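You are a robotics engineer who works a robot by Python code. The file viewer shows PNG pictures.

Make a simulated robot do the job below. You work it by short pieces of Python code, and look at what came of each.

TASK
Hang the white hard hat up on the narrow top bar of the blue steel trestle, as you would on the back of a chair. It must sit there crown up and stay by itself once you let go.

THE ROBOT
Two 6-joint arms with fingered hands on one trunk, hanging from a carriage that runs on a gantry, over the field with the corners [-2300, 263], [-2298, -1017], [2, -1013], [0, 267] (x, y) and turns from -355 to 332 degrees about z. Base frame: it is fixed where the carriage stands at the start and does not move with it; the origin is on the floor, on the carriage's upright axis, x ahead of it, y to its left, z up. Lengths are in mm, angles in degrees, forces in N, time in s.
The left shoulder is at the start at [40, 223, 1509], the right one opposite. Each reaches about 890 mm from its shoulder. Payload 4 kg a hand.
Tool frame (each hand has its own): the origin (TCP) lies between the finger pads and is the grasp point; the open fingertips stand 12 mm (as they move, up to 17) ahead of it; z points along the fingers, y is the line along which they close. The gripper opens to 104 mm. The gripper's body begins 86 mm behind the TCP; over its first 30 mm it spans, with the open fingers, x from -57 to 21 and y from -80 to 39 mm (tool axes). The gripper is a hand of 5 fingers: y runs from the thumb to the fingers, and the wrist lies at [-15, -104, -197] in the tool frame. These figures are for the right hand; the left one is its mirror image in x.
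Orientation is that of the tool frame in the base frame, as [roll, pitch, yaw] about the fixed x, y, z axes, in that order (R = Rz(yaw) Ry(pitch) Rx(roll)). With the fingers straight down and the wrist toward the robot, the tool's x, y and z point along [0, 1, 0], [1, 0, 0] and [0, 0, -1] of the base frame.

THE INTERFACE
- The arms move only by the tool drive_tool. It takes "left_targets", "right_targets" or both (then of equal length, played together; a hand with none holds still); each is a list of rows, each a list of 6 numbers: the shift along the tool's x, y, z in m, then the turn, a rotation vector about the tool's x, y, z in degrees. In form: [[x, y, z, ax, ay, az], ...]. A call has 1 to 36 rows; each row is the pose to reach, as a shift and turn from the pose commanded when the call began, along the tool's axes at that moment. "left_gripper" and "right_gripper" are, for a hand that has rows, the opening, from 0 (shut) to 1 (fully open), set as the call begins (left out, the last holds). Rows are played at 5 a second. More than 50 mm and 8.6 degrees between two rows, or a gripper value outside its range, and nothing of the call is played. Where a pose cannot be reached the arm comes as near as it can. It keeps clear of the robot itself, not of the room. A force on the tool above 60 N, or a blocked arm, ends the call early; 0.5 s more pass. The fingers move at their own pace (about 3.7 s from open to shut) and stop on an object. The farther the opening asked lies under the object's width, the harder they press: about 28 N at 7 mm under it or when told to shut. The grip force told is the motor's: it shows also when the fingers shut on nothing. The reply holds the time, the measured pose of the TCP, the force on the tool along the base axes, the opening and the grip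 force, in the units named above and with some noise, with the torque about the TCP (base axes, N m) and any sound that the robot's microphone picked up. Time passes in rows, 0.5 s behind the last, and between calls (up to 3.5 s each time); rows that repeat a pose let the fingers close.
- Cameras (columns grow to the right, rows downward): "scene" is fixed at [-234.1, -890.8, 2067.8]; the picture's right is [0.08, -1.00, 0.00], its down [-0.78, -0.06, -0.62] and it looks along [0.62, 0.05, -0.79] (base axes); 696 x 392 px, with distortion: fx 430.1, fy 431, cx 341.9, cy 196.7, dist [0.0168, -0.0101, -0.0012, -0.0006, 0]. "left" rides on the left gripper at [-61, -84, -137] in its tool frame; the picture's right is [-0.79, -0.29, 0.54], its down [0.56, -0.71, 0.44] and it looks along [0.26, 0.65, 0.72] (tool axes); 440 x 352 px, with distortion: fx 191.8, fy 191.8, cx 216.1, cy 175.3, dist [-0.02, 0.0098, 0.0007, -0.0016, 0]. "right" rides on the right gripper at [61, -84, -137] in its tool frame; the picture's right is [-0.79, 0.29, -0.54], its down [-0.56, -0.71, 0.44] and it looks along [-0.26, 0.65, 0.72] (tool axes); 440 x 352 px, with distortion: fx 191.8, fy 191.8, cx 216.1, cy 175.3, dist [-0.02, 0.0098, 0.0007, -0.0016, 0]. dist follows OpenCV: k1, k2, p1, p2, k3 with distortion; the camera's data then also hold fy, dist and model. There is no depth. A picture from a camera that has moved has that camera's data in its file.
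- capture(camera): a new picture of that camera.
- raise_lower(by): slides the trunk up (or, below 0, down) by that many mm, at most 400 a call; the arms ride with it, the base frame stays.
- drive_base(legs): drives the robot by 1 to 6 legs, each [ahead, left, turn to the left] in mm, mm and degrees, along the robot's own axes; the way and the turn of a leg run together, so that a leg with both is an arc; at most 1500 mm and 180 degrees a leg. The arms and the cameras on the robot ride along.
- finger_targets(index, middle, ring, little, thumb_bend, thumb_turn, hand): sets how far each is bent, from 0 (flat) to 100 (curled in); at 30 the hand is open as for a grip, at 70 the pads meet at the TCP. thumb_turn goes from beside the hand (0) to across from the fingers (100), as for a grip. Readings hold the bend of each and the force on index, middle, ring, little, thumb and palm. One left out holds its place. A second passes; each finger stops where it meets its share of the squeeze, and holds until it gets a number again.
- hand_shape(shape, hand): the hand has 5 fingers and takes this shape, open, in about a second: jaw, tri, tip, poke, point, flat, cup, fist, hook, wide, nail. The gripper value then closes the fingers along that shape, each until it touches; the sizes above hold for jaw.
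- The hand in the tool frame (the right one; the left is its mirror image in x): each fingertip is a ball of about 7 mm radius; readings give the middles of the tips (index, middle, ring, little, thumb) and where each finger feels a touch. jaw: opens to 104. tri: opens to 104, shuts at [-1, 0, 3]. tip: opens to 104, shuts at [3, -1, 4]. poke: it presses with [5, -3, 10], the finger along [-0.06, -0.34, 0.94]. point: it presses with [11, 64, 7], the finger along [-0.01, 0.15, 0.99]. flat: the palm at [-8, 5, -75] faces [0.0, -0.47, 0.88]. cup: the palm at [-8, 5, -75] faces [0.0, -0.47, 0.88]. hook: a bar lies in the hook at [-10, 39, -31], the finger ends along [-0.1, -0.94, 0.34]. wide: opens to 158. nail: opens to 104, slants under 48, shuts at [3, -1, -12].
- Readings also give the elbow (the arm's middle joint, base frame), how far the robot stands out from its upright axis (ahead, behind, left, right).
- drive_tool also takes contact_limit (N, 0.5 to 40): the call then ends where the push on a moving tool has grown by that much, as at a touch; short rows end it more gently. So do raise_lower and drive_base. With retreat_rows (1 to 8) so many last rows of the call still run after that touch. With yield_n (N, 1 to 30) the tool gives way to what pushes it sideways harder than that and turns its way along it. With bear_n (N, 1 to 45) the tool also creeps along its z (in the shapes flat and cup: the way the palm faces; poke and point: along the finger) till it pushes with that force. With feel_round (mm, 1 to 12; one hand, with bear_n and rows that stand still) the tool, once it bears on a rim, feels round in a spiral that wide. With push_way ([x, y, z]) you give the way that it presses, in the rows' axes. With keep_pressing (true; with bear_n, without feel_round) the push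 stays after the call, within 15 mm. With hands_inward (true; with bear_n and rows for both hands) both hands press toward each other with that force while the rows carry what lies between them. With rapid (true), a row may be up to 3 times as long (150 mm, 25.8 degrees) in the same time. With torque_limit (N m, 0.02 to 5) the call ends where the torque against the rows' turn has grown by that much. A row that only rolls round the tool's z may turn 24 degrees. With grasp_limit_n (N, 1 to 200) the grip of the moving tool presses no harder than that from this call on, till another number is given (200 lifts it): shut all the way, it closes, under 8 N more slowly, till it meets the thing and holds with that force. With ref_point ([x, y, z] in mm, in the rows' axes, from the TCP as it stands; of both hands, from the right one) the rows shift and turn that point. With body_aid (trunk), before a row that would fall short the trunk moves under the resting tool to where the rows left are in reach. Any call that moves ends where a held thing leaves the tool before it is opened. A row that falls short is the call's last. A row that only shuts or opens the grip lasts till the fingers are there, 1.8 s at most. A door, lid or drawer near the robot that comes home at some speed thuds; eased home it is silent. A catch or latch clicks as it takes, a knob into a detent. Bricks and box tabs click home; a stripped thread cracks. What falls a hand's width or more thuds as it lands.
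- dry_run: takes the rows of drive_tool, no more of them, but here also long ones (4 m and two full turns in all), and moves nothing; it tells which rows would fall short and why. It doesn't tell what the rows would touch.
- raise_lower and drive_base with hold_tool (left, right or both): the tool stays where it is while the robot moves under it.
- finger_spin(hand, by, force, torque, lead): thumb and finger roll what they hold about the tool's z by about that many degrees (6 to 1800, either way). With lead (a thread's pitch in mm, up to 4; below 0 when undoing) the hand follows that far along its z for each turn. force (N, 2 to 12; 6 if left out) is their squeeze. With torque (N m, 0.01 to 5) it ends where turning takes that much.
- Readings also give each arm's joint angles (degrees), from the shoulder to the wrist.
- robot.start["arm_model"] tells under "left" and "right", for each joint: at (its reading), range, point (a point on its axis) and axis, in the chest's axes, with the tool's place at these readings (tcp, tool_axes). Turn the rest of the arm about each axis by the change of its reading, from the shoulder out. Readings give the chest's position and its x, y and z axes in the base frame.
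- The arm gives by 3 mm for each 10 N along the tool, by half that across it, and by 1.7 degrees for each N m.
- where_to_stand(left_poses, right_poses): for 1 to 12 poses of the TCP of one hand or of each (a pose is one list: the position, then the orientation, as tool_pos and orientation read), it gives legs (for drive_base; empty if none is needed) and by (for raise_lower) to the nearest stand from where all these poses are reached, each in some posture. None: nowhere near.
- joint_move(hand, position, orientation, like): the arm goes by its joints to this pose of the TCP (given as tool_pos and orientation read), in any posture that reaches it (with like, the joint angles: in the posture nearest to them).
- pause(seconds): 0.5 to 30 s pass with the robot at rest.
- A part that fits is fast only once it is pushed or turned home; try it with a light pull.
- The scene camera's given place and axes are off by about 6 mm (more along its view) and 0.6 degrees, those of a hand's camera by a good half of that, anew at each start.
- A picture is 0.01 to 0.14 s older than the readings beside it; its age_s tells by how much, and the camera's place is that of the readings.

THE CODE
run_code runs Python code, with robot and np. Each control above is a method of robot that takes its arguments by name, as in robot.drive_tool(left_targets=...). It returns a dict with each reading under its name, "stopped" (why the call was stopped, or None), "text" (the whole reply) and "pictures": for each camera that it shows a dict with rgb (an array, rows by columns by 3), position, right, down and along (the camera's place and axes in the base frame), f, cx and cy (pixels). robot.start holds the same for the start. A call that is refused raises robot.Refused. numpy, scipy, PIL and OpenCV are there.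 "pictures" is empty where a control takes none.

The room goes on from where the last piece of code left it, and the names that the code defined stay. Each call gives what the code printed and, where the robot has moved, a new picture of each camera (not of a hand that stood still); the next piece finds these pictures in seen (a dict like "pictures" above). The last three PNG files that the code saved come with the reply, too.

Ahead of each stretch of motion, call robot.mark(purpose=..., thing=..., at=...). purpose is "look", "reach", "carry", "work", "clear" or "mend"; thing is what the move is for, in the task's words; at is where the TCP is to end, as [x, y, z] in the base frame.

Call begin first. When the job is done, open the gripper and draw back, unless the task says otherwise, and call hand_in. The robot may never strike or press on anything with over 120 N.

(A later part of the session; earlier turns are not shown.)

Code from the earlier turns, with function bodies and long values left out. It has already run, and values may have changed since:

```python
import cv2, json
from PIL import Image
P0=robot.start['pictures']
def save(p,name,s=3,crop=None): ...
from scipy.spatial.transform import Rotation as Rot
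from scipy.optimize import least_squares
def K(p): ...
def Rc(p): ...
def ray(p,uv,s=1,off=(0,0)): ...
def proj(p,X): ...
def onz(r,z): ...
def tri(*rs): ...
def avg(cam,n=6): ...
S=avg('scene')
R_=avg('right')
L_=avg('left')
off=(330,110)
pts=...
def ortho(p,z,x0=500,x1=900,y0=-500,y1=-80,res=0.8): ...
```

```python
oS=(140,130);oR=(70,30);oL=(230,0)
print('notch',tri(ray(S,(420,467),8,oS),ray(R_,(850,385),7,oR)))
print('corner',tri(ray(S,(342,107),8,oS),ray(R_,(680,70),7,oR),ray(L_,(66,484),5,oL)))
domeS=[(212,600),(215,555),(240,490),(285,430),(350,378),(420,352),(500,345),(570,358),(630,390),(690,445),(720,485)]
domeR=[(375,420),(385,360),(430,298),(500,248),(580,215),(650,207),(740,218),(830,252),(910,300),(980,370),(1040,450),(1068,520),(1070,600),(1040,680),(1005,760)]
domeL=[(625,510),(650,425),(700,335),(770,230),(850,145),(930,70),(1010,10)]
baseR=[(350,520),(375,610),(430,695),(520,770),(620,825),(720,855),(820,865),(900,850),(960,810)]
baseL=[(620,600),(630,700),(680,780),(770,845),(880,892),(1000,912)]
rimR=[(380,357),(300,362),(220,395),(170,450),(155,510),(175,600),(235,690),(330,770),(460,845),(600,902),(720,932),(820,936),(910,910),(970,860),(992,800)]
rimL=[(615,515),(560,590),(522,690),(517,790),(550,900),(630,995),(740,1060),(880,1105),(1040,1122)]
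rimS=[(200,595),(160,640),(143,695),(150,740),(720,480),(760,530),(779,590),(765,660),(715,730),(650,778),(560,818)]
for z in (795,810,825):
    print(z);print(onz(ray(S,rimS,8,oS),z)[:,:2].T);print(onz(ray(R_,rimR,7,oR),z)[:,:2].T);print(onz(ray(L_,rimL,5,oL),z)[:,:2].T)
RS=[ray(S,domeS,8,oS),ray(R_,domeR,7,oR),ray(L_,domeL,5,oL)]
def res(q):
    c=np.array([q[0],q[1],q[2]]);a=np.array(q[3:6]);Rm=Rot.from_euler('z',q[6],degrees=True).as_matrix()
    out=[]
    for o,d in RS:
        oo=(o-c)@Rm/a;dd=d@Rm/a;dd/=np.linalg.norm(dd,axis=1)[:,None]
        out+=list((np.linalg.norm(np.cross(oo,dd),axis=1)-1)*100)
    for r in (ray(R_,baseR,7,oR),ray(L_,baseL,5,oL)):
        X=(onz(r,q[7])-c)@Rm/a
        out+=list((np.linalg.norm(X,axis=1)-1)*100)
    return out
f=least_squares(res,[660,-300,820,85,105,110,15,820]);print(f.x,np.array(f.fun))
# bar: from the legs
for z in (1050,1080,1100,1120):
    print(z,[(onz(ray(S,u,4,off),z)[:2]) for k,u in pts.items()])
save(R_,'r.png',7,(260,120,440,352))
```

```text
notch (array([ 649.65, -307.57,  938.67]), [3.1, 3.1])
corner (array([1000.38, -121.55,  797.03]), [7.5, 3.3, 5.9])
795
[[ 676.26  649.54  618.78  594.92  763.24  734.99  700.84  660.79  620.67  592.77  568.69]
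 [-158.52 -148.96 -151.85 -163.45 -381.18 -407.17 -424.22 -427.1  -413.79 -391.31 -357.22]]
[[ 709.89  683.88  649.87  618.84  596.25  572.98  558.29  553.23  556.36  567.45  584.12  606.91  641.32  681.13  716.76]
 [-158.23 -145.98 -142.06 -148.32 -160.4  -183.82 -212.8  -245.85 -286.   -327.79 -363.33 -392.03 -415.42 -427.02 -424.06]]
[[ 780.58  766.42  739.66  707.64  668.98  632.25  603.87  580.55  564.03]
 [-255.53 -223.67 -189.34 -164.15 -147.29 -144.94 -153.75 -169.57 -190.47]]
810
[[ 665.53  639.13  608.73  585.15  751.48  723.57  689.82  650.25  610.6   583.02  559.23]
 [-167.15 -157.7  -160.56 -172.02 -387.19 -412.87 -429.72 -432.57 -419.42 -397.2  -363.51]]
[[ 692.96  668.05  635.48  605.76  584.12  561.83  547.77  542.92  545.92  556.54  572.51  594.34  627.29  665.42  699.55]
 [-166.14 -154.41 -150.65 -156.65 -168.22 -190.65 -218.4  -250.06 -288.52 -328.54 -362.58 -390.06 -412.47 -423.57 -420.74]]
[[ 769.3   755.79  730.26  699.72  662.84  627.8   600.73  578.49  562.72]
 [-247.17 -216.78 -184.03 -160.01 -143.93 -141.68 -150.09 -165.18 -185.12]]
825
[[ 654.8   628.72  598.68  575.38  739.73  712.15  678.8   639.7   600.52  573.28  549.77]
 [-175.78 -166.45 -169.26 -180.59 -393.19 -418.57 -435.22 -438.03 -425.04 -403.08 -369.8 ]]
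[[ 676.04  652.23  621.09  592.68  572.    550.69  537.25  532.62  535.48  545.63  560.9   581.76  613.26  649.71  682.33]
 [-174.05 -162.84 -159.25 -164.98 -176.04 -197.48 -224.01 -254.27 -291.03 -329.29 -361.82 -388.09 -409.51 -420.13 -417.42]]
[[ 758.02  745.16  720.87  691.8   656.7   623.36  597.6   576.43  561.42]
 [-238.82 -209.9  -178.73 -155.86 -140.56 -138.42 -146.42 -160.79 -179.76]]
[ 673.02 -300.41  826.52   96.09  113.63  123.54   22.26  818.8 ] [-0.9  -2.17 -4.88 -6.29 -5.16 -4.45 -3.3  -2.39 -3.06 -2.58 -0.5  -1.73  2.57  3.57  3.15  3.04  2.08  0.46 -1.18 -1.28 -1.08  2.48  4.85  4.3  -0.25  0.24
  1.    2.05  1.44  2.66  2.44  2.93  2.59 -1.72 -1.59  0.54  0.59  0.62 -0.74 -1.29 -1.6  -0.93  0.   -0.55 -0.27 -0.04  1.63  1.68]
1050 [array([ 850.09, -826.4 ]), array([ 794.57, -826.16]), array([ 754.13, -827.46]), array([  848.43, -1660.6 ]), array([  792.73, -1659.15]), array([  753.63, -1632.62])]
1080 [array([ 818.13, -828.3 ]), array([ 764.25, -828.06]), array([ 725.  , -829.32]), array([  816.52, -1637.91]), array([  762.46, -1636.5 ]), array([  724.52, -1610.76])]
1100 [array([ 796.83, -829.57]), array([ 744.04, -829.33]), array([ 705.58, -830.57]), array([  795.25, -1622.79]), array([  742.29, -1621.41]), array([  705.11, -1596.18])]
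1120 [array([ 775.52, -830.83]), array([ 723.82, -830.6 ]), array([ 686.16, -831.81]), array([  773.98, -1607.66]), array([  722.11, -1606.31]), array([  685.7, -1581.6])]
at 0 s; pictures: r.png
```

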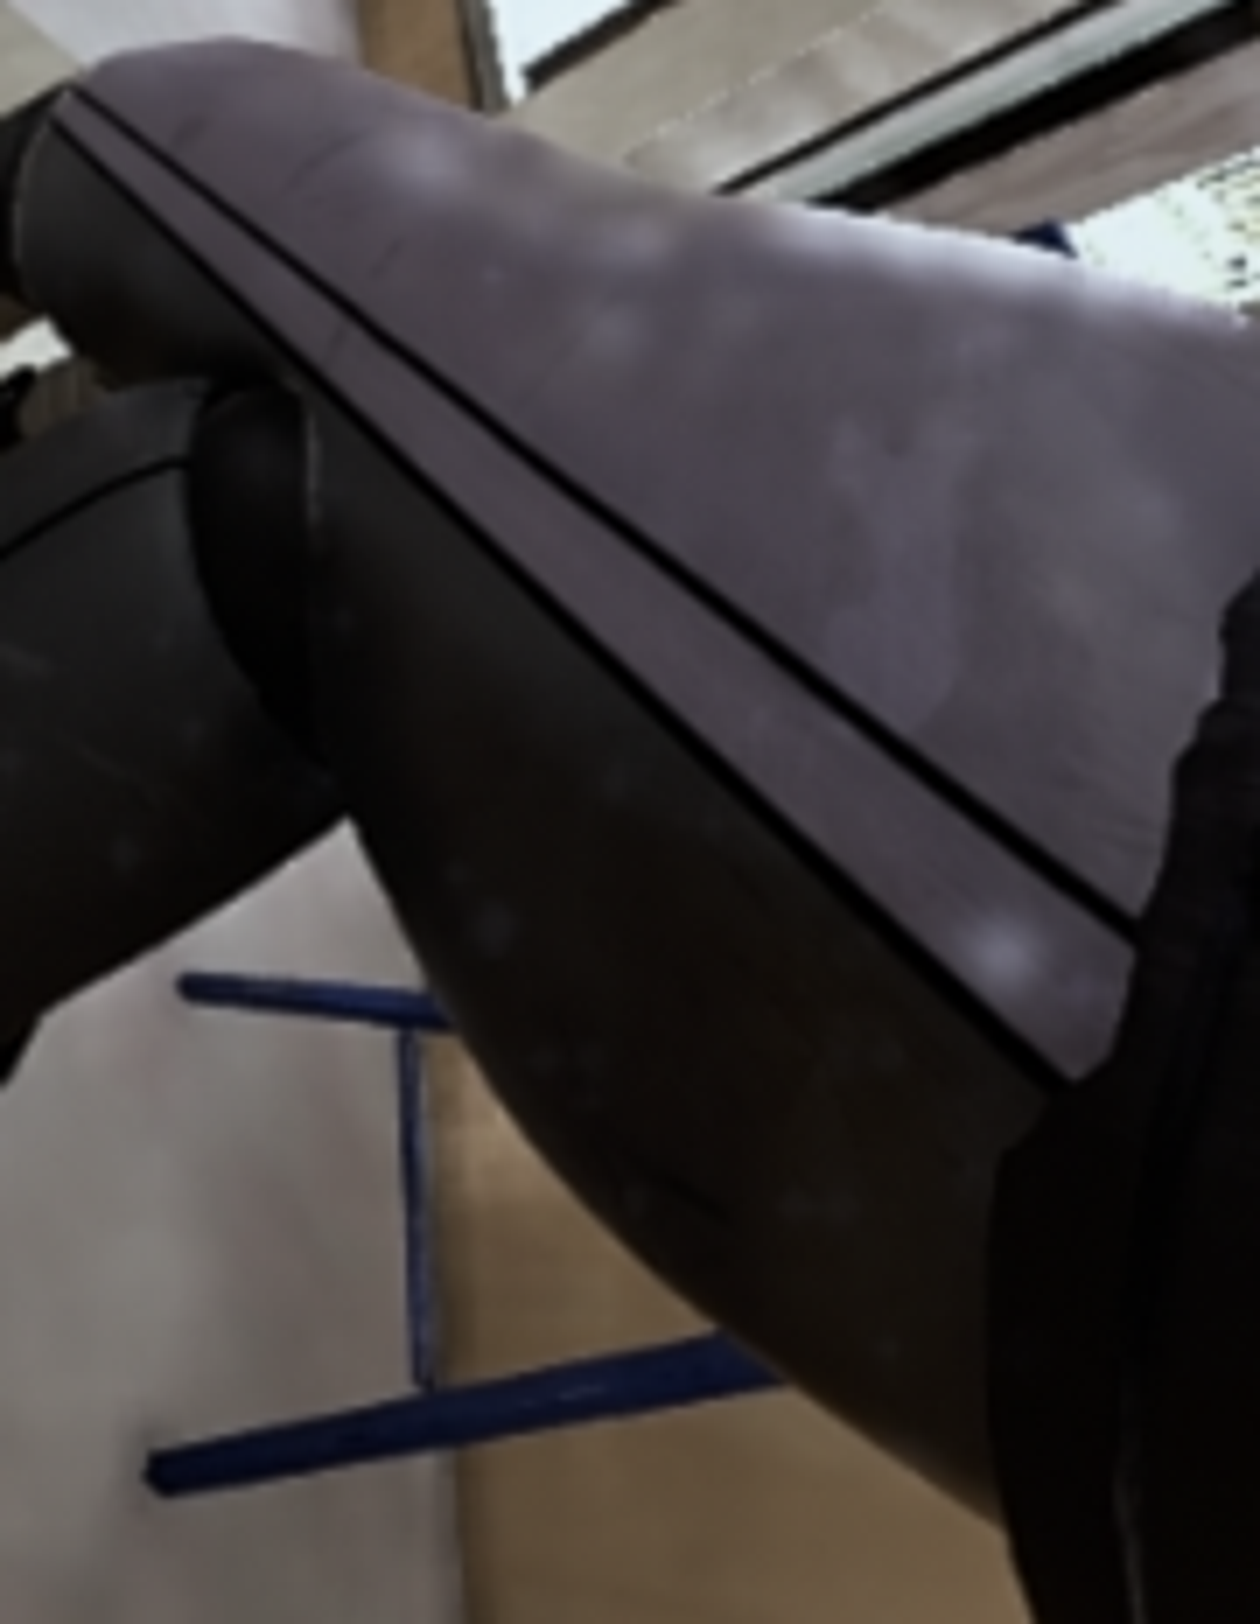

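```python
print('bar corner',tri(ray(S,(1100,190),4,off),ray(R_,(1055,222),7,(260,120))))
AM=robot.start['arm_model']
def fk(side,q):
    m=AM[side];Rm=np.eye(3);t=np.zeros(3);P=[]
    for i in range(7):
        a=np.array(m['axis'][i]);p=np.array(m['point'][i]);P.append(Rm@p+t)
        if np.linalg.norm(a)<.5: continue
        Ri=Rot.from_rotvec(a/np.linalg.norm(a)*np.radians(q[i]-m['at'][i])).as_matrix()
        t=Rm@(p-Ri@p)+t;Rm=Rm@Ri
    return Rm@np.array(m['tcp'])+t,Rm@np.array(m['tool_axes']).T,np.array(P)
idx=[0,1,3,4,5,6]
def ik(side,p,Rm,q0):
    rg=np.array(AM[side]['range'])[idx]
    def full(x): q=np.zeros(7);q[idx]=x;return q
    def r(x):
        pp,RR,_=fk(side,full(x));return np.r_[pp-p,Rot.from_matrix(RR.T@Rm).as_rotvec()*200]
    f=least_squares(r,np.clip(np.array(q0,float)[idx],rg[:,0]+.1,rg[:,1]-.1),bounds=(rg[:,0],rg[:,1]))
    return full(f.x),np.linalg.norm(f.fun)
def allik(side,p,Rm,n=25):
    rg=np.array(AM[side]['range']);out=[];rs=np.random.RandomState(0)
    for i in range(n):
        q,e=ik(side,p,Rm,rs.uniform(rg[:,0],rg[:,1]))
        if e<1 and not any(np.abs(q-o).max()<2 for o in out): out.append(q)
    return out
# rim fit
rim=np.vstack([onz(ray(S,rimS,8,oS),798)[:,:2]+[10,7],onz(ray(R_,rimR,7,oR),798)[:,:2],onz(ray(L_,rimL,5,oL),798)[:,:2]])
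def rr(q):
    c,s=np.cos(np.radians(q[4])),np.sin(np.radians(q[4]));d=rim-q[:2]
    u=d@[c,s];v=d@[-s,c];return (np.hypot(u/q[2],v/q[3])-1)*120
f=least_squares(rr,[665,-285,108,142,18]);print('rim',f.x,f.fun)
tipsR=np.array(robot.start['right_fingertips'])
def Rhand(yaw,tilt,roll):
    B=np.array([[0,0,1],[1,0,0],[0,1,0]],float).T
    return Rot.from_euler('z',-yaw,degrees=True).as_matrix()@Rot.from_euler('x',-tilt,degrees=True).as_matrix()@B@Rot.from_euler('z',-roll,degrees=True).as_matrix()
ax=np.array([92,112,125.]);zc=820
def sd(X):
    Y=(X-[0,0,zc])/ax;k=np.linalg.norm(Y,axis=1);g=Y/ax/k[:,None];gn=np.linalg.norm(g,axis=1)
    return (k-1)/gn-7,g/gn[:,None]
My=np.diag([1,-1,1.]);Mx=np.diag([-1,1,1.])
for yaw,tilt,roll in [(20,15,15),(15,15,15),(15,20,20),(10,15,15)]:
    Rm=Rhand(yaw,tilt,roll);T=tipsR@Rm.T;z=836-T[3,2]
    def r(x):
        d,_=sd(T+[x[0],x[1],z]);return [d[:4].min(),d[4]]
    x=least_squares(r,[-20,-90]).x;p=np.r_[x,z];d,n=sd(T+p)
    print(yaw,tilt,roll,'tcp',p);print(np.c_[T+p,d,n,np.degrees(np.arcsin(n[:,2])),-n@Rm])
    pc=p+[780,0,-1200]
    print('R',allik('right',pc,Rm,10));print('L',allik('left',My@pc,My@Rm@Mx,10))
a=R_['rgb'][135:205,205:285];b=R_['rgb'][250:320,160:240]
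save(np.hstack([a,b]),'r.png',9)
```

```text
bar corner (array([ 1105.1 , -1525.68,   998.49]), [301.2, 301.2])
rim [ 667.57 -284.18  113.1   144.64   22.14] [-2.45  0.35 -0.57 -2.22  1.31 -3.33 -3.32 -1.49  0.71  0.45 -1.56  1.25  1.32 -0.15 -0.77 -0.65  0.    0.46 -1.11 -2.78 -1.94  0.74  2.41  1.93  1.77  1.76
  1.51  1.05 -0.82 -1.85 -0.8   0.57  1.39  2.71  3.28]
20 15 15 tcp [-23.8  -85.54 868.72]
[[  29.89  -94.74  892.24    1.42    0.37   -0.79    0.48   29.01   -0.14   -0.68    0.72]
 [  33.69 -101.4   872.57    0.      0.41   -0.84    0.35   20.48    0.01   -0.7     0.72]
 [  36.24 -111.36  854.81    4.5     0.42   -0.88    0.22   12.74    0.15   -0.68    0.71]
 [  29.7  -134.5   836.     20.6     0.31   -0.95    0.09    5.19    0.27   -0.56    0.78]
 [ -77.28  -68.21  853.13    0.     -0.84   -0.5     0.2    11.28   -0.15    0.6     0.78]]
R [array([ 39.69,   0.79,   0.  ,  53.43,  80.59, -35.41, -10.88])]
L [array([ 39.65,   0.79,   0.  ,  53.54,  80.52, -35.44, -10.77])]
15 15 15 tcp [-18.37 -87.09 868.72]
[[  35.91  -91.57  892.24    1.33    0.44   -0.76    0.48   28.7    -0.13   -0.68    0.72]
 [  40.28  -97.88  872.57    0.      0.49   -0.8     0.35   20.21    0.02   -0.7     0.71]
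 [  43.69 -107.58  854.81    4.56    0.5    -0.84    0.22   12.55    0.15   -0.69    0.71]
 [  39.19 -131.2   836.     20.61    0.4    -0.91    0.09    5.12    0.27   -0.57    0.77]
 [ -73.16  -74.48  853.13    0.     -0.81   -0.55    0.2    11.43   -0.16    0.62    0.77]]
R [array([ 47.27,   3.05,   0.  ,  39.56,  90.73, -41.68, -21.94])]
L [array([ 47.2 ,   3.06,   0.  ,  39.74,  90.63, -41.69, -21.79])]
15 20 20 tcp [-15.74 -91.69 860.55]
[[  37.15  -92.09  887.43    0.      0.46   -0.77    0.45   26.77    0.02   -0.67    0.74]
 [  42.81 -100.29  868.82    1.92    0.51   -0.8     0.31   18.28    0.17   -0.68    0.71]
 [  47.49 -111.7   852.41    9.39    0.52   -0.83    0.19   11.15    0.29   -0.66    0.69]
 [  44.66 -137.28  836.     28.26    0.43   -0.9     0.08    4.82    0.39   -0.55    0.74]
 [ -69.79  -82.39  840.65    0.     -0.78   -0.62    0.12    7.15   -0.06    0.61    0.79]]
R [array([ 51.01,   3.74,   0.  ,  32.58,  92.41, -43.43, -32.05])]
L [array([ 50.89,   3.74,   0.  ,  32.87,  92.25, -43.43, -31.82])]
10 15 15 tcp [-12.96 -88.25 868.72]
[[  41.51  -87.98  892.24    1.23    0.5    -0.72    0.48   28.38   -0.13   -0.68    0.72]
 [  46.41  -93.88  872.57    0.      0.56   -0.76    0.34   19.93    0.02   -0.7     0.72]
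 [  50.65 -103.25  854.81    4.64    0.57   -0.79    0.21   12.35    0.15   -0.69    0.71]
 [  48.23 -127.18  836.     20.7     0.49   -0.87    0.09    5.03    0.27   -0.58    0.77]
 [ -68.64  -80.46  853.13    0.     -0.77   -0.61    0.2    11.59   -0.17    0.63    0.76]]
R []
L []
at 0 s; pictures: r.png
```

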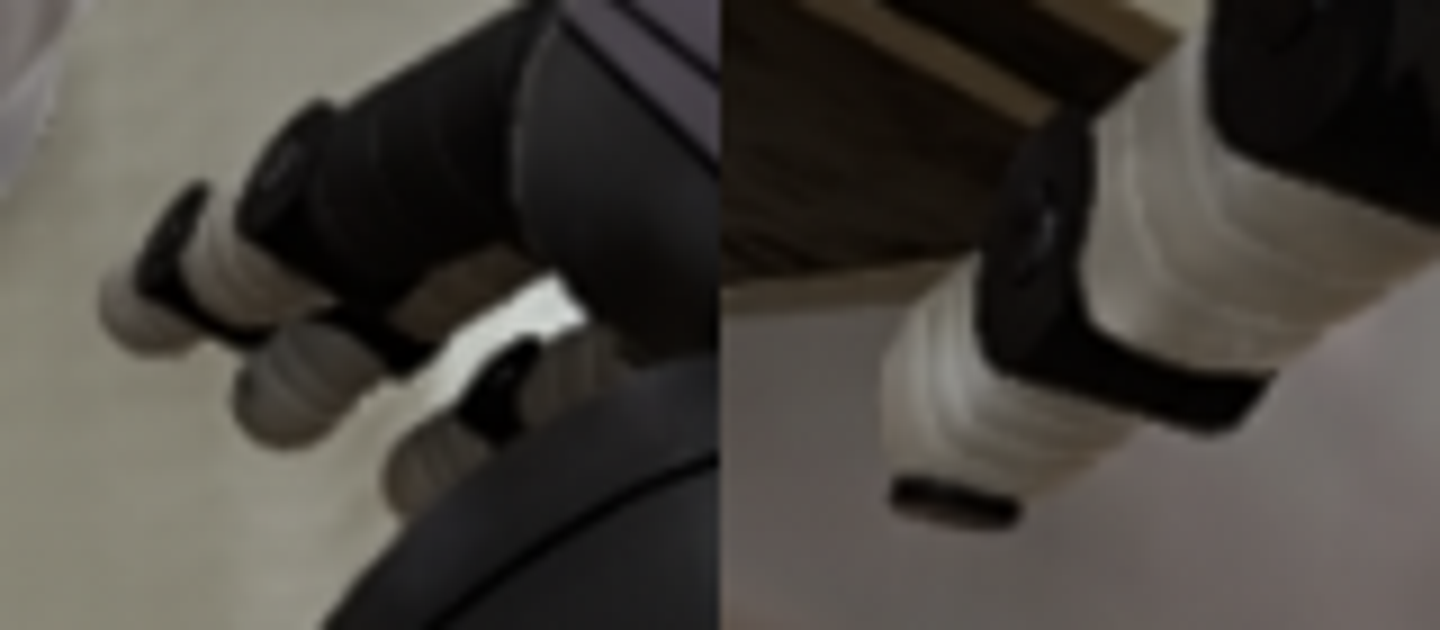

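```python
print('bar corner',tri(ray(S,(76,85),4,off),ray(R_,(1055,222),7,(260,120))),tri(ray(S,(71,131),4,off),ray(R_,(1055,222),7,(260,120))))
RR=Rhand(22,15,12);RL=My@RR@Mx
T=tipsR@RR.T;zg=836-T[3,2]
x=least_squares(lambda x:(lambda d:[d[:4].min(),d[4]])(sd(T+[x[0],x[1],zg])[0]),[-20,-90]).x
gR=np.r_[x,zg];print(gR,sd(T+gR)[0],'wrist',gR+RR@[-15,-104,-197])
D=780;ZT=1220
preR=gR+[D,-55,-ZT];preL=My@preR
def pose(st,side): return np.array(st[side+'_tool_pos']),Rot.from_euler('xyz',st[side+'_orientation'],degrees=True).as_matrix()
def rows(p0,R0,poses): return [list(map(float,np.r_[R0.T@(p-p0)/1000,Rot.from_matrix(R0.T@Rm).as_rotvec(degrees=True)])) for p,Rm in poses]
st=robot.start;ch=np.array(st['chest position'])
N=22;tt=np.linspace(0,1,N+1)[1:];ss=0.5*tt+0.5*(tt*tt*(3-2*tt))
rw={}
for side,p,Rm in (('right',preR,RR),('left',preL,RL)):
    q1,e=ik(side,p,Rm,[40,1,0,53,80,-35,-11]);q0=np.array(AM[side]['at']);print(side,q1,e)
    path=[fk(side,q0+(q1-q0)*s) for s in ss]
    p0,R0,_=fk(side,q0)
    rw[side]=rows(p0,R0,[(a,b) for a,b,c in path])
    print(np.array([np.r_[a+ch,b[:,2],c[5]+ch] for a,b,c in path])[::2])
    print('max step',max(np.linalg.norm(path[i+1][0]-path[i][0]) for i in range(N-1)),max(np.degrees(Rot.from_matrix(path[i][1].T@path[i+1][1]).magnitude()) for i in range(N-1)))
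print(robot.dry_run(left_targets=rw['left'],right_targets=rw['right'])['text'])
```

```text
bar corner (array([ 804.07, -827.18, 1097.88]), [4.0, 4.0]) (array([ 776.88, -817.68, 1090.38]), [19.3, 19.3])
[-25.22 -83.59 872.05] [ 2.24  0.    3.71 19.11  0.  ] wrist [-191.46 -231.79  887.98]
right [ 38.85   5.41   0.    52.4   83.79 -35.6   -9.21] 7.560304206410885e-13
[[ 399.93 -405.17 1011.57    0.01    0.03   -1.    294.24 -425.   1207.65]
 [ 421.56 -396.92 1003.74    0.03    0.11   -0.99  311.83 -429.8  1195.82]
 [ 450.9  -383.32  997.21    0.06    0.21   -0.98  334.93 -433.05 1181.85]
 [ 487.25 -363.51  994.87    0.1     0.33   -0.94  362.97 -432.52 1167.51]
 [ 529.12 -337.53  999.26    0.15    0.45   -0.88  395.21 -426.38 1154.77]
 [ 574.08 -306.39 1011.98    0.21    0.57   -0.8   430.43 -413.64 1145.67]
 [ 619.07 -271.94 1033.09    0.26    0.67   -0.69  466.84 -394.52 1141.8 ]
 [ 660.93 -236.5  1060.98    0.3     0.76   -0.58  502.16 -370.45 1143.81]
 [ 697.07 -202.49 1092.6     0.33    0.82   -0.47  534.   -343.92 1151.07]
 [ 725.84 -172.27 1124.02    0.35    0.86   -0.37  560.4  -317.95 1161.7 ]
 [ 746.6  -147.98 1151.18    0.36    0.89   -0.29  580.12 -295.7  1172.97]]
max step 30.87707649661406 4.511966785299124
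left [ 38.81   5.41   0.    52.51  83.72 -35.62  -9.1 ] 1.1041423557316838e-12
[[ 633.62   -2.2   986.75    0.05   -0.01   -1.    519.47    8.79 1178.84]
 [ 664.06   21.83  997.39    0.18   -0.03   -0.98  525.48   23.89 1173.  ]
 [ 699.06   49.17 1016.61    0.34   -0.06   -0.94  533.06   44.26 1166.51]
 [ 733.08   75.04 1044.68    0.52   -0.11   -0.84  541.71   69.51 1160.43]
 [ 760.71   95.15 1078.46    0.67   -0.2    -0.71  550.82   98.9  1155.82]
 [ 778.33  107.6  1112.06    0.76   -0.33   -0.56  559.76  131.29 1153.51]
 [ 785.17  113.75 1139.41    0.77   -0.48   -0.43  567.91  165.15 1153.96]
 [ 783.16  117.15 1157.02    0.7    -0.63   -0.34  574.82  198.68 1157.13]
 [ 775.7   121.23 1164.98    0.6    -0.75   -0.29  580.2   229.98 1162.45]
 [ 766.25  127.43 1166.      0.49   -0.83   -0.27  584.04  257.21 1168.92]
 [ 757.5   134.94 1163.53    0.4    -0.88   -0.26  586.49  278.72 1175.23]]
max step 25.614990044392894 6.58715937831017
every row is in reach
left fingertips at the last pose, as now bent (base frame): [[809.0, 151.0, 1182.0], [812.0, 157.0, 1163.0], [813.0, 167.0, 1144.0], [805.0, 189.0, 1125.0], [701.0, 118.0, 1149.0]]
right fingertips at the last pose, as now bent (base frame): [[809.0, -151.0, 1182.0], [812.0, -157.0, 1162.0], [813.0, -167.0, 1144.0], [805.0, -189.0, 1125.0], [701.0, -118.0, 1149.0]]
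at 0 s; pictures: scene
```

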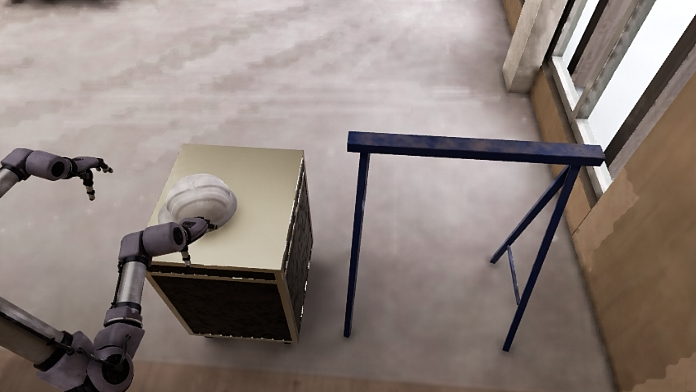

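```python
D=788;ZT=1210
preR=gR+[D,-55,-ZT];preL=My@preR
N=20;tt=np.linspace(0,1,N+1)[1:];ss=0.5*tt+0.5*(tt*tt*(3-2*tt))
for side,p,Rm in (('right',preR,RR),('left',preL,RL)):
    q1,e=ik(side,p,Rm,[40,1,0,53,80,-35,-11]);q0=np.array(AM[side]['at']);print(side,q1,e)
    pm,Rm0=pose(st,side);p0,R0,_=fk(side,q0)
    path=[]
    for s in ss:
        a,b,_=fk(side,q0+(q1-q0)*s)
        a=a+ch+(pm-p0-ch)*(1-s)+([0,0,45*np.sin(np.pi*s)] if side=='right' else 0)
        path.append((a,b))
    rw[side]=rows(pm,Rm0,path)
dr=robot.dry_run(left_targets=rw['left'],right_targets=rw['right'])['text'];print(dr)
log=[]
if dr.startswith('every row'):
    robot.mark(purpose='reach',thing='white hard hat',at=list(map(float,preR+ch)))
    st=robot.drive_tool(left_targets=rw['left'],right_targets=rw['right']);print(st['text']);log.append(st)
```

```text
right [ 40.56   5.29   0.    51.19  82.92 -35.71  -8.38] 2.0396766314977924e-11
left [ 40.52   5.29   0.    51.3   82.84 -35.73  -8.27] 1.9131654029971772e-13
every row is in reach
left fingertips at the last pose, as now bent (base frame): [[816.0, 150.0, 1193.0], [819.0, 156.0, 1173.0], [820.0, 166.0, 1155.0], [812.0, 189.0, 1136.0], [708.0, 117.0, 1160.0]]
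right fingertips at the last pose, as now bent (base frame): [[817.0, -151.0, 1194.0], [820.0, -157.0, 1174.0], [821.0, -167.0, 1155.0], [813.0, -190.0, 1136.0], [709.0, -119.0, 1160.0]]
clock: 4.8
left_tool_pos: [761.5, 138.5, 1172.7]
left_orientation: [142.5, 71.0, 73.1]
left_force: [-0.6, 1.2, -0.2]
left_ft_torque: [-0.01, 0.04, -0.01]
left_finger_gap: 103.9
left_finger_force: 0.1
left_shape: jaw
left_bend: [30.0, 30.0, 30.0, 30.0, 30.0, 98.0]
left_finger forces: [0.0, 0.1, 0.0, 0.0, 0.0, 0.1]
left_fingertips: [[-11.1, 58.2, 3.6], [9.8, 59.4, 3.9], [31.1, 58.8, 0.7], [55.0, 55.4, -17.6], [0.1, -59.7, 2.2]]
left_joint angles: [39.9, 5.1, 0.0, 52.4, 81.9, -35.5, -7.1]
left_elbow: [283.6, 255.5, 1265.3]
right_tool_pos: [763.3, -138.1, 1170.4]
right_orientation: [143.0, -71.0, 106.8]
right_force: [0.2, 0.1, 0.4]
right_ft_torque: [-0.01, -0.01, -0.02]
right_finger_gap: 103.7
right_finger_force: 0.1
right_shape: jaw
right_bend: [30.0, 30.0, 30.0, 30.0, 30.0, 98.0]
right_finger forces: [0.0, 0.0, 0.0, 0.1, 0.0, 0.0]
right_fingertips: [[10.5, 58.3, 3.3], [-10.6, 58.7, 3.6], [-30.8, 59.3, 0.0], [-54.8, 54.7, -18.3], [-0.5, -58.3, 2.1]]
right_joint angles: [40.8, 5.3, 0.0, 51.0, 82.4, -36.0, -7.8]
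right_elbow: [286.6, -255.6, 1269.3]
left joints allow a turn about the tool's z of: [0.0, -90.0]
right joints allow a turn about the tool's z of: [0.0, 0.0]
trunk travel left (down, up): [-682.0, 118.0]
robot x, y, heading: [1.6, -1.0, -0.4]
stands out: [832.0, 94.0, 341.0, 342.0]
chest position: [-0.8, -0.2, 1509.9]
chest axes: [[1.0, 0.0, 0.0], [0.0, 1.0, -0.0001], [0.0, 0.0001, 1.0]]
at 5 s; pictures: scene, right, left
```

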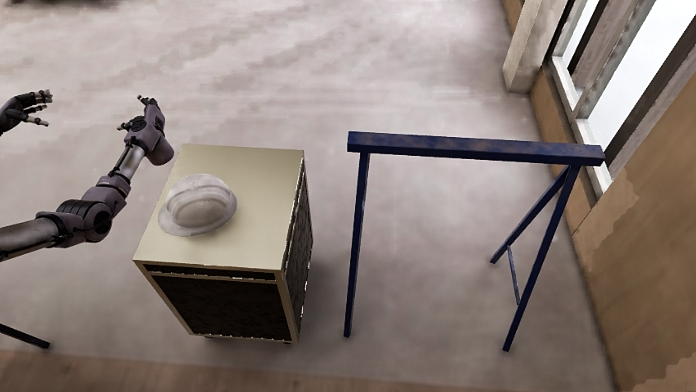

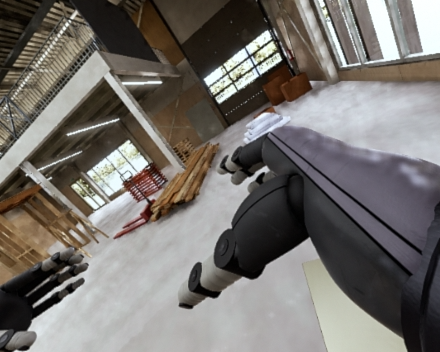

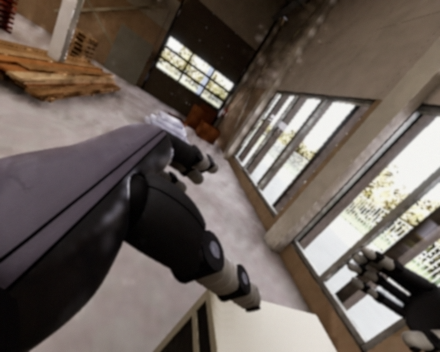

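```python
S1=avg('scene');R1=avg('right');L1=avg('left')
print('stick foot',onz(ray(S1,(48,346)),0))
save(S1,'s.png',8,(125,135,315,290))
save(S1,'s2.png',8,(0,75,185,175))
save(np.vstack([R1['rgb'][232:352,0:340],L1['rgb'][232:352,100:440]]),'r.png',5)
```

```text
stick foot [368.52 566.75   0.  ]
at 5 s; pictures: s.png, s2.png, r.png
```

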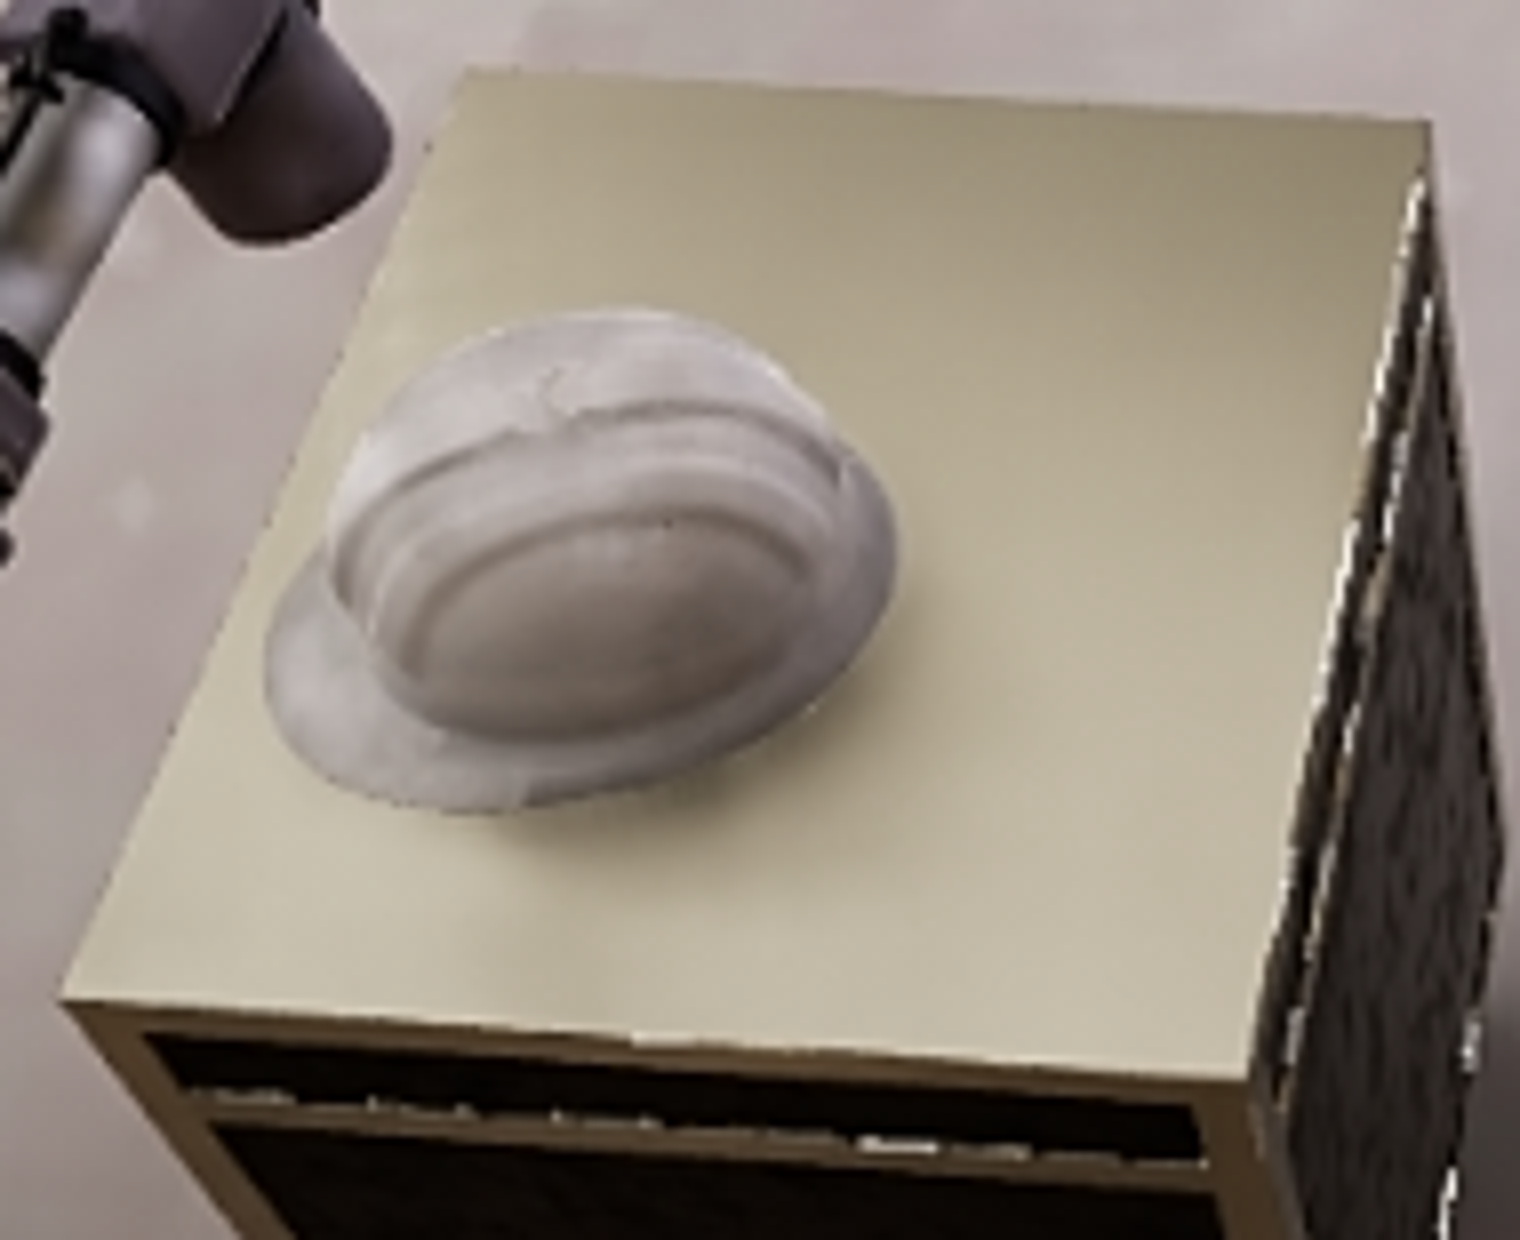

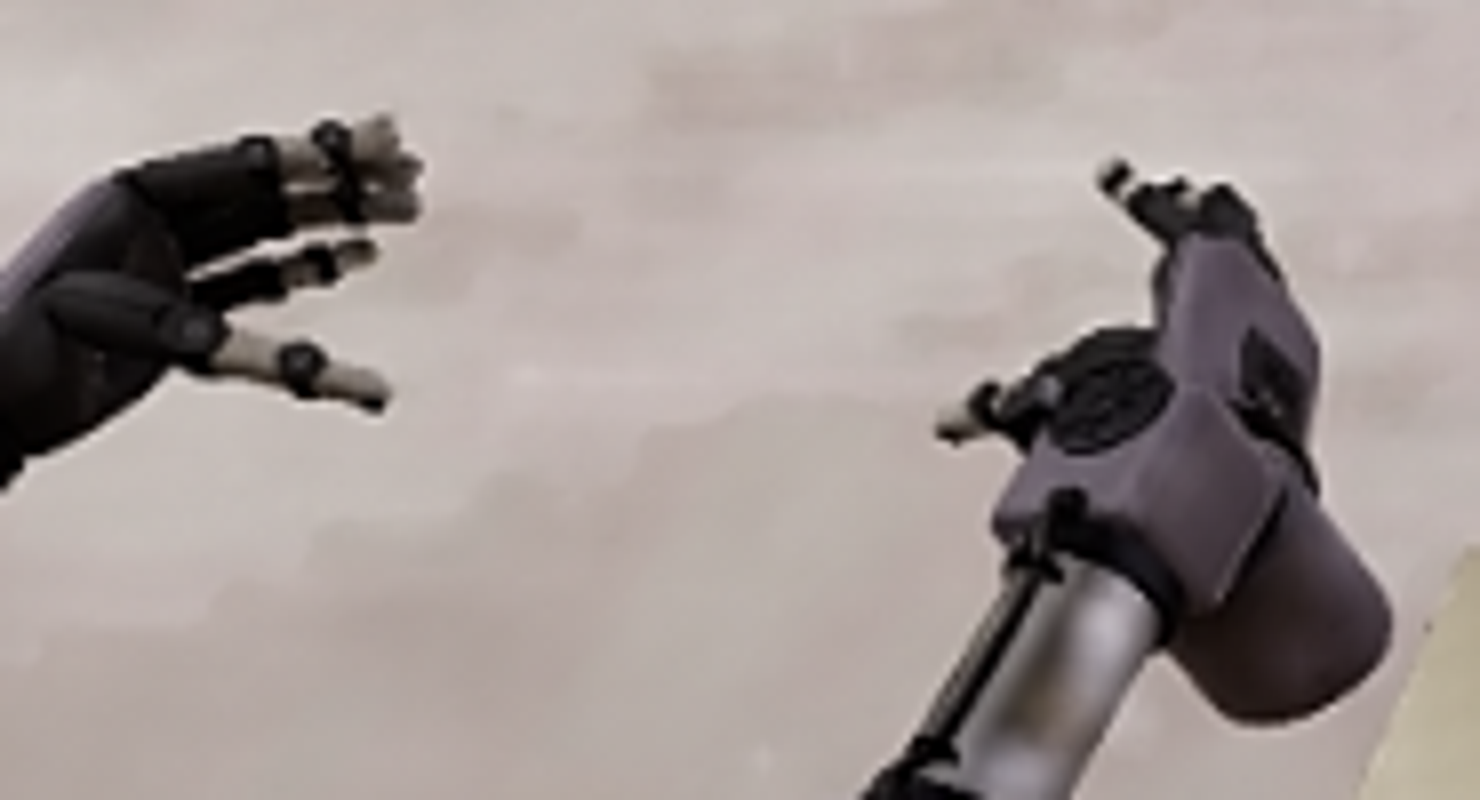

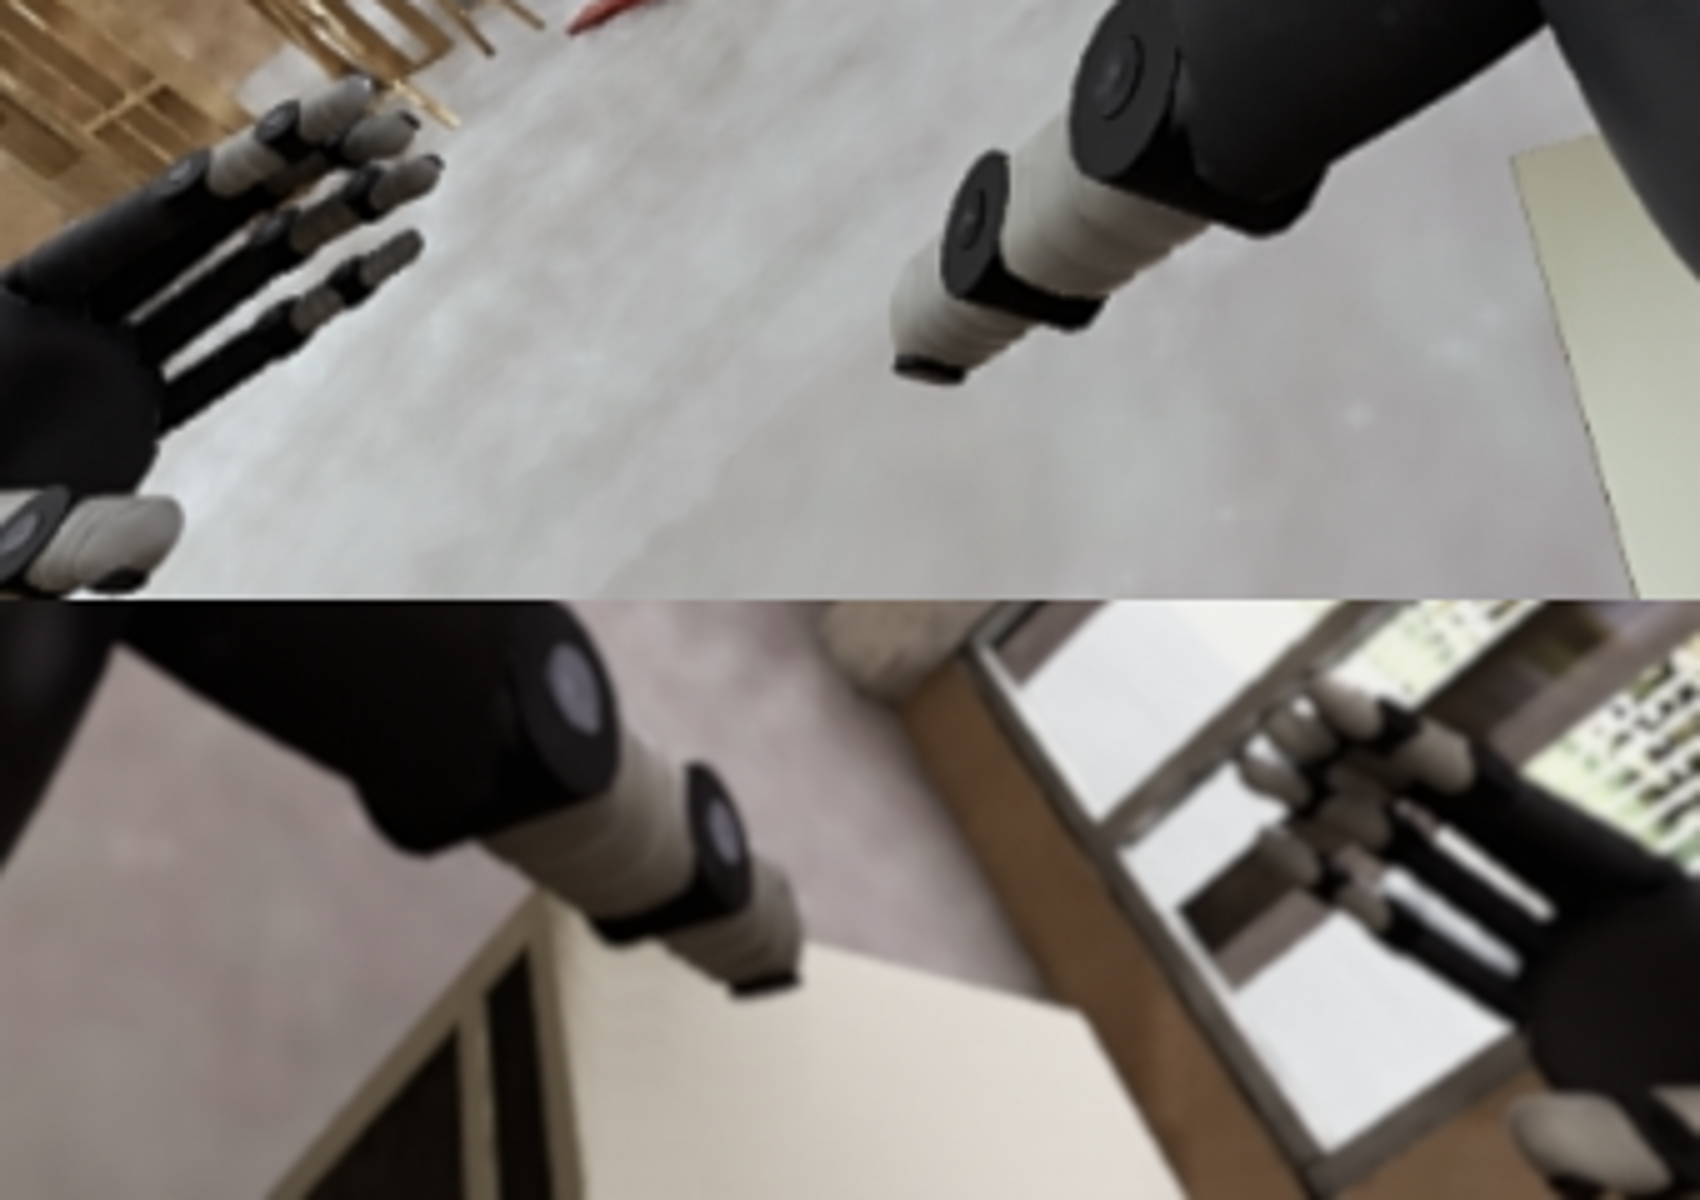

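```python
def px(uv,s=1,o=(0,0)): return (np.array(uv,float)+.5)/s-.5+np.array(o)
oS1=(125,135)
def tipsW(st,side):
    p,Rm=pose(st,side);return np.array(st[side+'_fingertips'])@Rm.T+p
# observations: (camera name, picture, pixel, point name or known xyz, sigma)
OBS=[('scene',S,px((342,107),8,oS),'FL',.5),('right',R_,px((680,70),7,oR),'FL',.5),('left',L_,px((66,484),5,oL),'FL',.5),
('right',R1,px((1510,157),5,(0,232)),'FL',.5),('left',L1,px((543,878-600),5,(100,232)),'FL',1),
('scene',S1,px((1431,121),8,oS1),'FR',.5),('left',L1,px((1083,1012-600),5,(100,232)),'FR',.5),
('scene',S1,px((57,997),8,oS1),'NL',.5),('right',R_,px((-14,391),3),'NL',1),
('scene',S,px((420,467),8,oS),'notch',1),('right',R_,px((850,385),7,oR),'notch',1.5),
('scene',S1,px((522,806),8,oS1),'rimnotch',.7),('right',R_,px((468,846),7,oR),'rimnotch',.7),
('scene',S,px((76,85),4,off),'barFL',.5),('right',R_,px((1055,222),7,(260,120)),'barFL',.7),
('scene',S,px((703,962),4,off),'f1',1),('right',R_,px((152,1474),7,(260,120)),'f1',1),
('scene',S,px((651,609),4,off),'f2',1),('right',R_,px((184,987),7,(260,120)),'f2',1),
('scene',S1,px((372,388),8,(0,75)),tipsW(st,'left')[4],.7),('scene',S1,px((380,137),8,(0,75)),tipsW(st,'left')[0],.7),('scene',S1,px((363,253),8,(0,75)),tipsW(st,'left')[3],.7),
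('scene',S1,px((952,420),8,(0,75)),tipsW(st,'right')[4],.7),('scene',S1,px((1112,180),8,(0,75)),tipsW(st,'right')[0],.7),
('scene',S,px((384,1072),8,oS),tipsW(robot.start,'right')[4],.7),
('right',R1,px((352,98),5,(0,232)),tipsW(st,'left')[0],1.5),('right',R1,px((420,175),5,(0,232)),tipsW(st,'left')[2],1.5),
('left',L1,px((1333,698-600),5,(100,232)),tipsW(st,'right')[0],1.5)]
def corr(p,c):
    q=dict(p);U,_,Vt=np.linalg.svd(Rc(p));R0=U@Vt;Rm=R0@Rot.from_rotvec(c[:3],degrees=True).as_matrix()
    q['right'],q['down'],q['along']=Rm.T;q['position']=np.array(p['position'])+R0@c[3:];return q
cams=['scene','right','left']
def BA(show=True):
    names=sorted({o[3] for o in OBS if isinstance(o[3],str)})
    X0=[tri(*[ray(o[1],o[2]) for o in OBS if isinstance(o[3],str) and o[3]==n])[0] for n in names]
    sig=np.array([[.45,.45,.45,5,5,9],[.3,.3,.3,2.5,2.5,4],[.3,.3,.3,2.5,2.5,4]])
    def r(x):
        C=x[:18].reshape(3,6);X=x[18:].reshape(-1,3);out=[(C/sig).ravel()]
        for c,p,u,n,s in OBS:
            out.append((proj(corr(p,C[cams.index(c)]),X[names.index(n)] if isinstance(n,str) else n)[0]-u)/s)
        return np.concatenate(out)
    f=least_squares(r,np.r_[np.zeros(18),np.ravel(X0)],loss='soft_l1')
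    C=dict(zip(cams,f.x[:18].reshape(3,6)));X=dict(zip(names,f.x[18:].reshape(-1,3)))
    if show: print(C);print(X);print(f.fun[18:])
    return C,X
CC,XX=BA()
Sc=corr(S1,CC['scene'])
# wrist housing
m=AM['right'];w=np.array(m['point'][5])+ch;a=np.array(m['axis'][5])
x,e=tri((w,a/np.linalg.norm(a)),ray(Sc,(310,850),8,oS));print('housing end',x,e,np.dot(x-w,a))
def axis5(side,q):
    q2=np.array(q,float);q2[5]+=1;return Rot.from_matrix(fk(side,q2)[1]@fk(side,q)[1].T).as_rotvec(degrees=True)
q=st['right_joint angles'];w1=fk('right',q)[2][5]+ch;a1=axis5('right',q);print(w1,a1)
def circ(c,a,r):
    e1=np.cross(a,[1,0,0]);e1/=np.linalg.norm(e1);e2=np.cross(a,e1);t=np.linspace(0,6.283,40)[:,None];return c+r*(np.cos(t)*e1+np.sin(t)*e2)
def overlay(p,Xs,s,crop,cols=None):
    im=np.array(Image.fromarray(p['rgb'][crop[1]:crop[3],crop[0]:crop[2]]).resize(((crop[2]-crop[0])*s,(crop[3]-crop[1])*s),Image.BICUBIC))
    for i,X in enumerate(Xs):
        X=np.atleast_2d(X);X=X[(X-p['position'])@p['along']>20]
        if not len(X): continue
        for u in proj(p,X):
            v=(u-crop[:2]+.5)*s-.5
            if np.abs(v).max()<1e4: cv2.circle(im,(int(round(v[0])),int(round(v[1]))),2,[(255,0,0),(0,255,0),(0,200,255),(255,255,0),(255,0,255)][i%5],-1)
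    return im
i1=overlay(Sc,[circ(w1+a1*100,a1,38),circ(w1+a1*120,a1,38),w1],8,(100,90,200,190))
i0=overlay(corr(S,CC['scene']),[circ(w+a*100,a,38),circ(w+a*120,a,38),w],8,(115,190,215,290))
Image.fromarray(np.hstack([i0,i1])).save('s.png')
```

```text
{'scene': array([ 0.34, -0.24,  0.04,  2.37, -2.21, -5.7 ]), 'right': array([ 0.28, -0.25,  0.08, -1.82, -2.84,  0.72]), 'left': array([ 0.22, -0.07,  0.4 , -0.96, -1.73,  7.48])}
{'FL': array([1000.9, -116.9,  802.9]), 'FR': array([1004.82, -626.87,  805.8 ]), 'NL': array([ 446.09, -119.69,  803.81]), 'barFL': array([ 815.35, -825.08, 1098.05]), 'f1': array([  539.83, -1609.34,    -5.68]), 'f2': array([ 1019.94, -1610.43,    -0.61]), 'notch': array([ 664.28, -298.36,  934.31]), 'rimnotch': array([ 560.6 , -282.11,  794.89])}
[-0.07  1.19 -0.08 -0.06  0.23 -0.13 -0.13 -0.07  0.07 -1.14  0.05 -0.48 -0.13  0.38 -0.19 -0.13  0.05  0.17  0.13  0.11 -0.03 -0.13  0.02  0.17  0.04 -0.1
  0.04  0.06  0.01 -0.08  0.04 -0.15 -0.14  0.16  0.   -0.01 -0.01  0.02 -0.74 -0.19  0.04 -0.02 -0.44 -0.33  1.61  0.09  0.26 -0.04  0.12 -0.13 -0.34 -0.43
  0.01 -0.1  -0.88 -0.15]
housing end [ 294.87 -456.98 1217.66] [0.7, 0.7] 35.4210725272955
[ 596.28 -287.65 1189.31] [ 0.02 -0.2  -0.98]
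at 5 s; pictures: s.png
```

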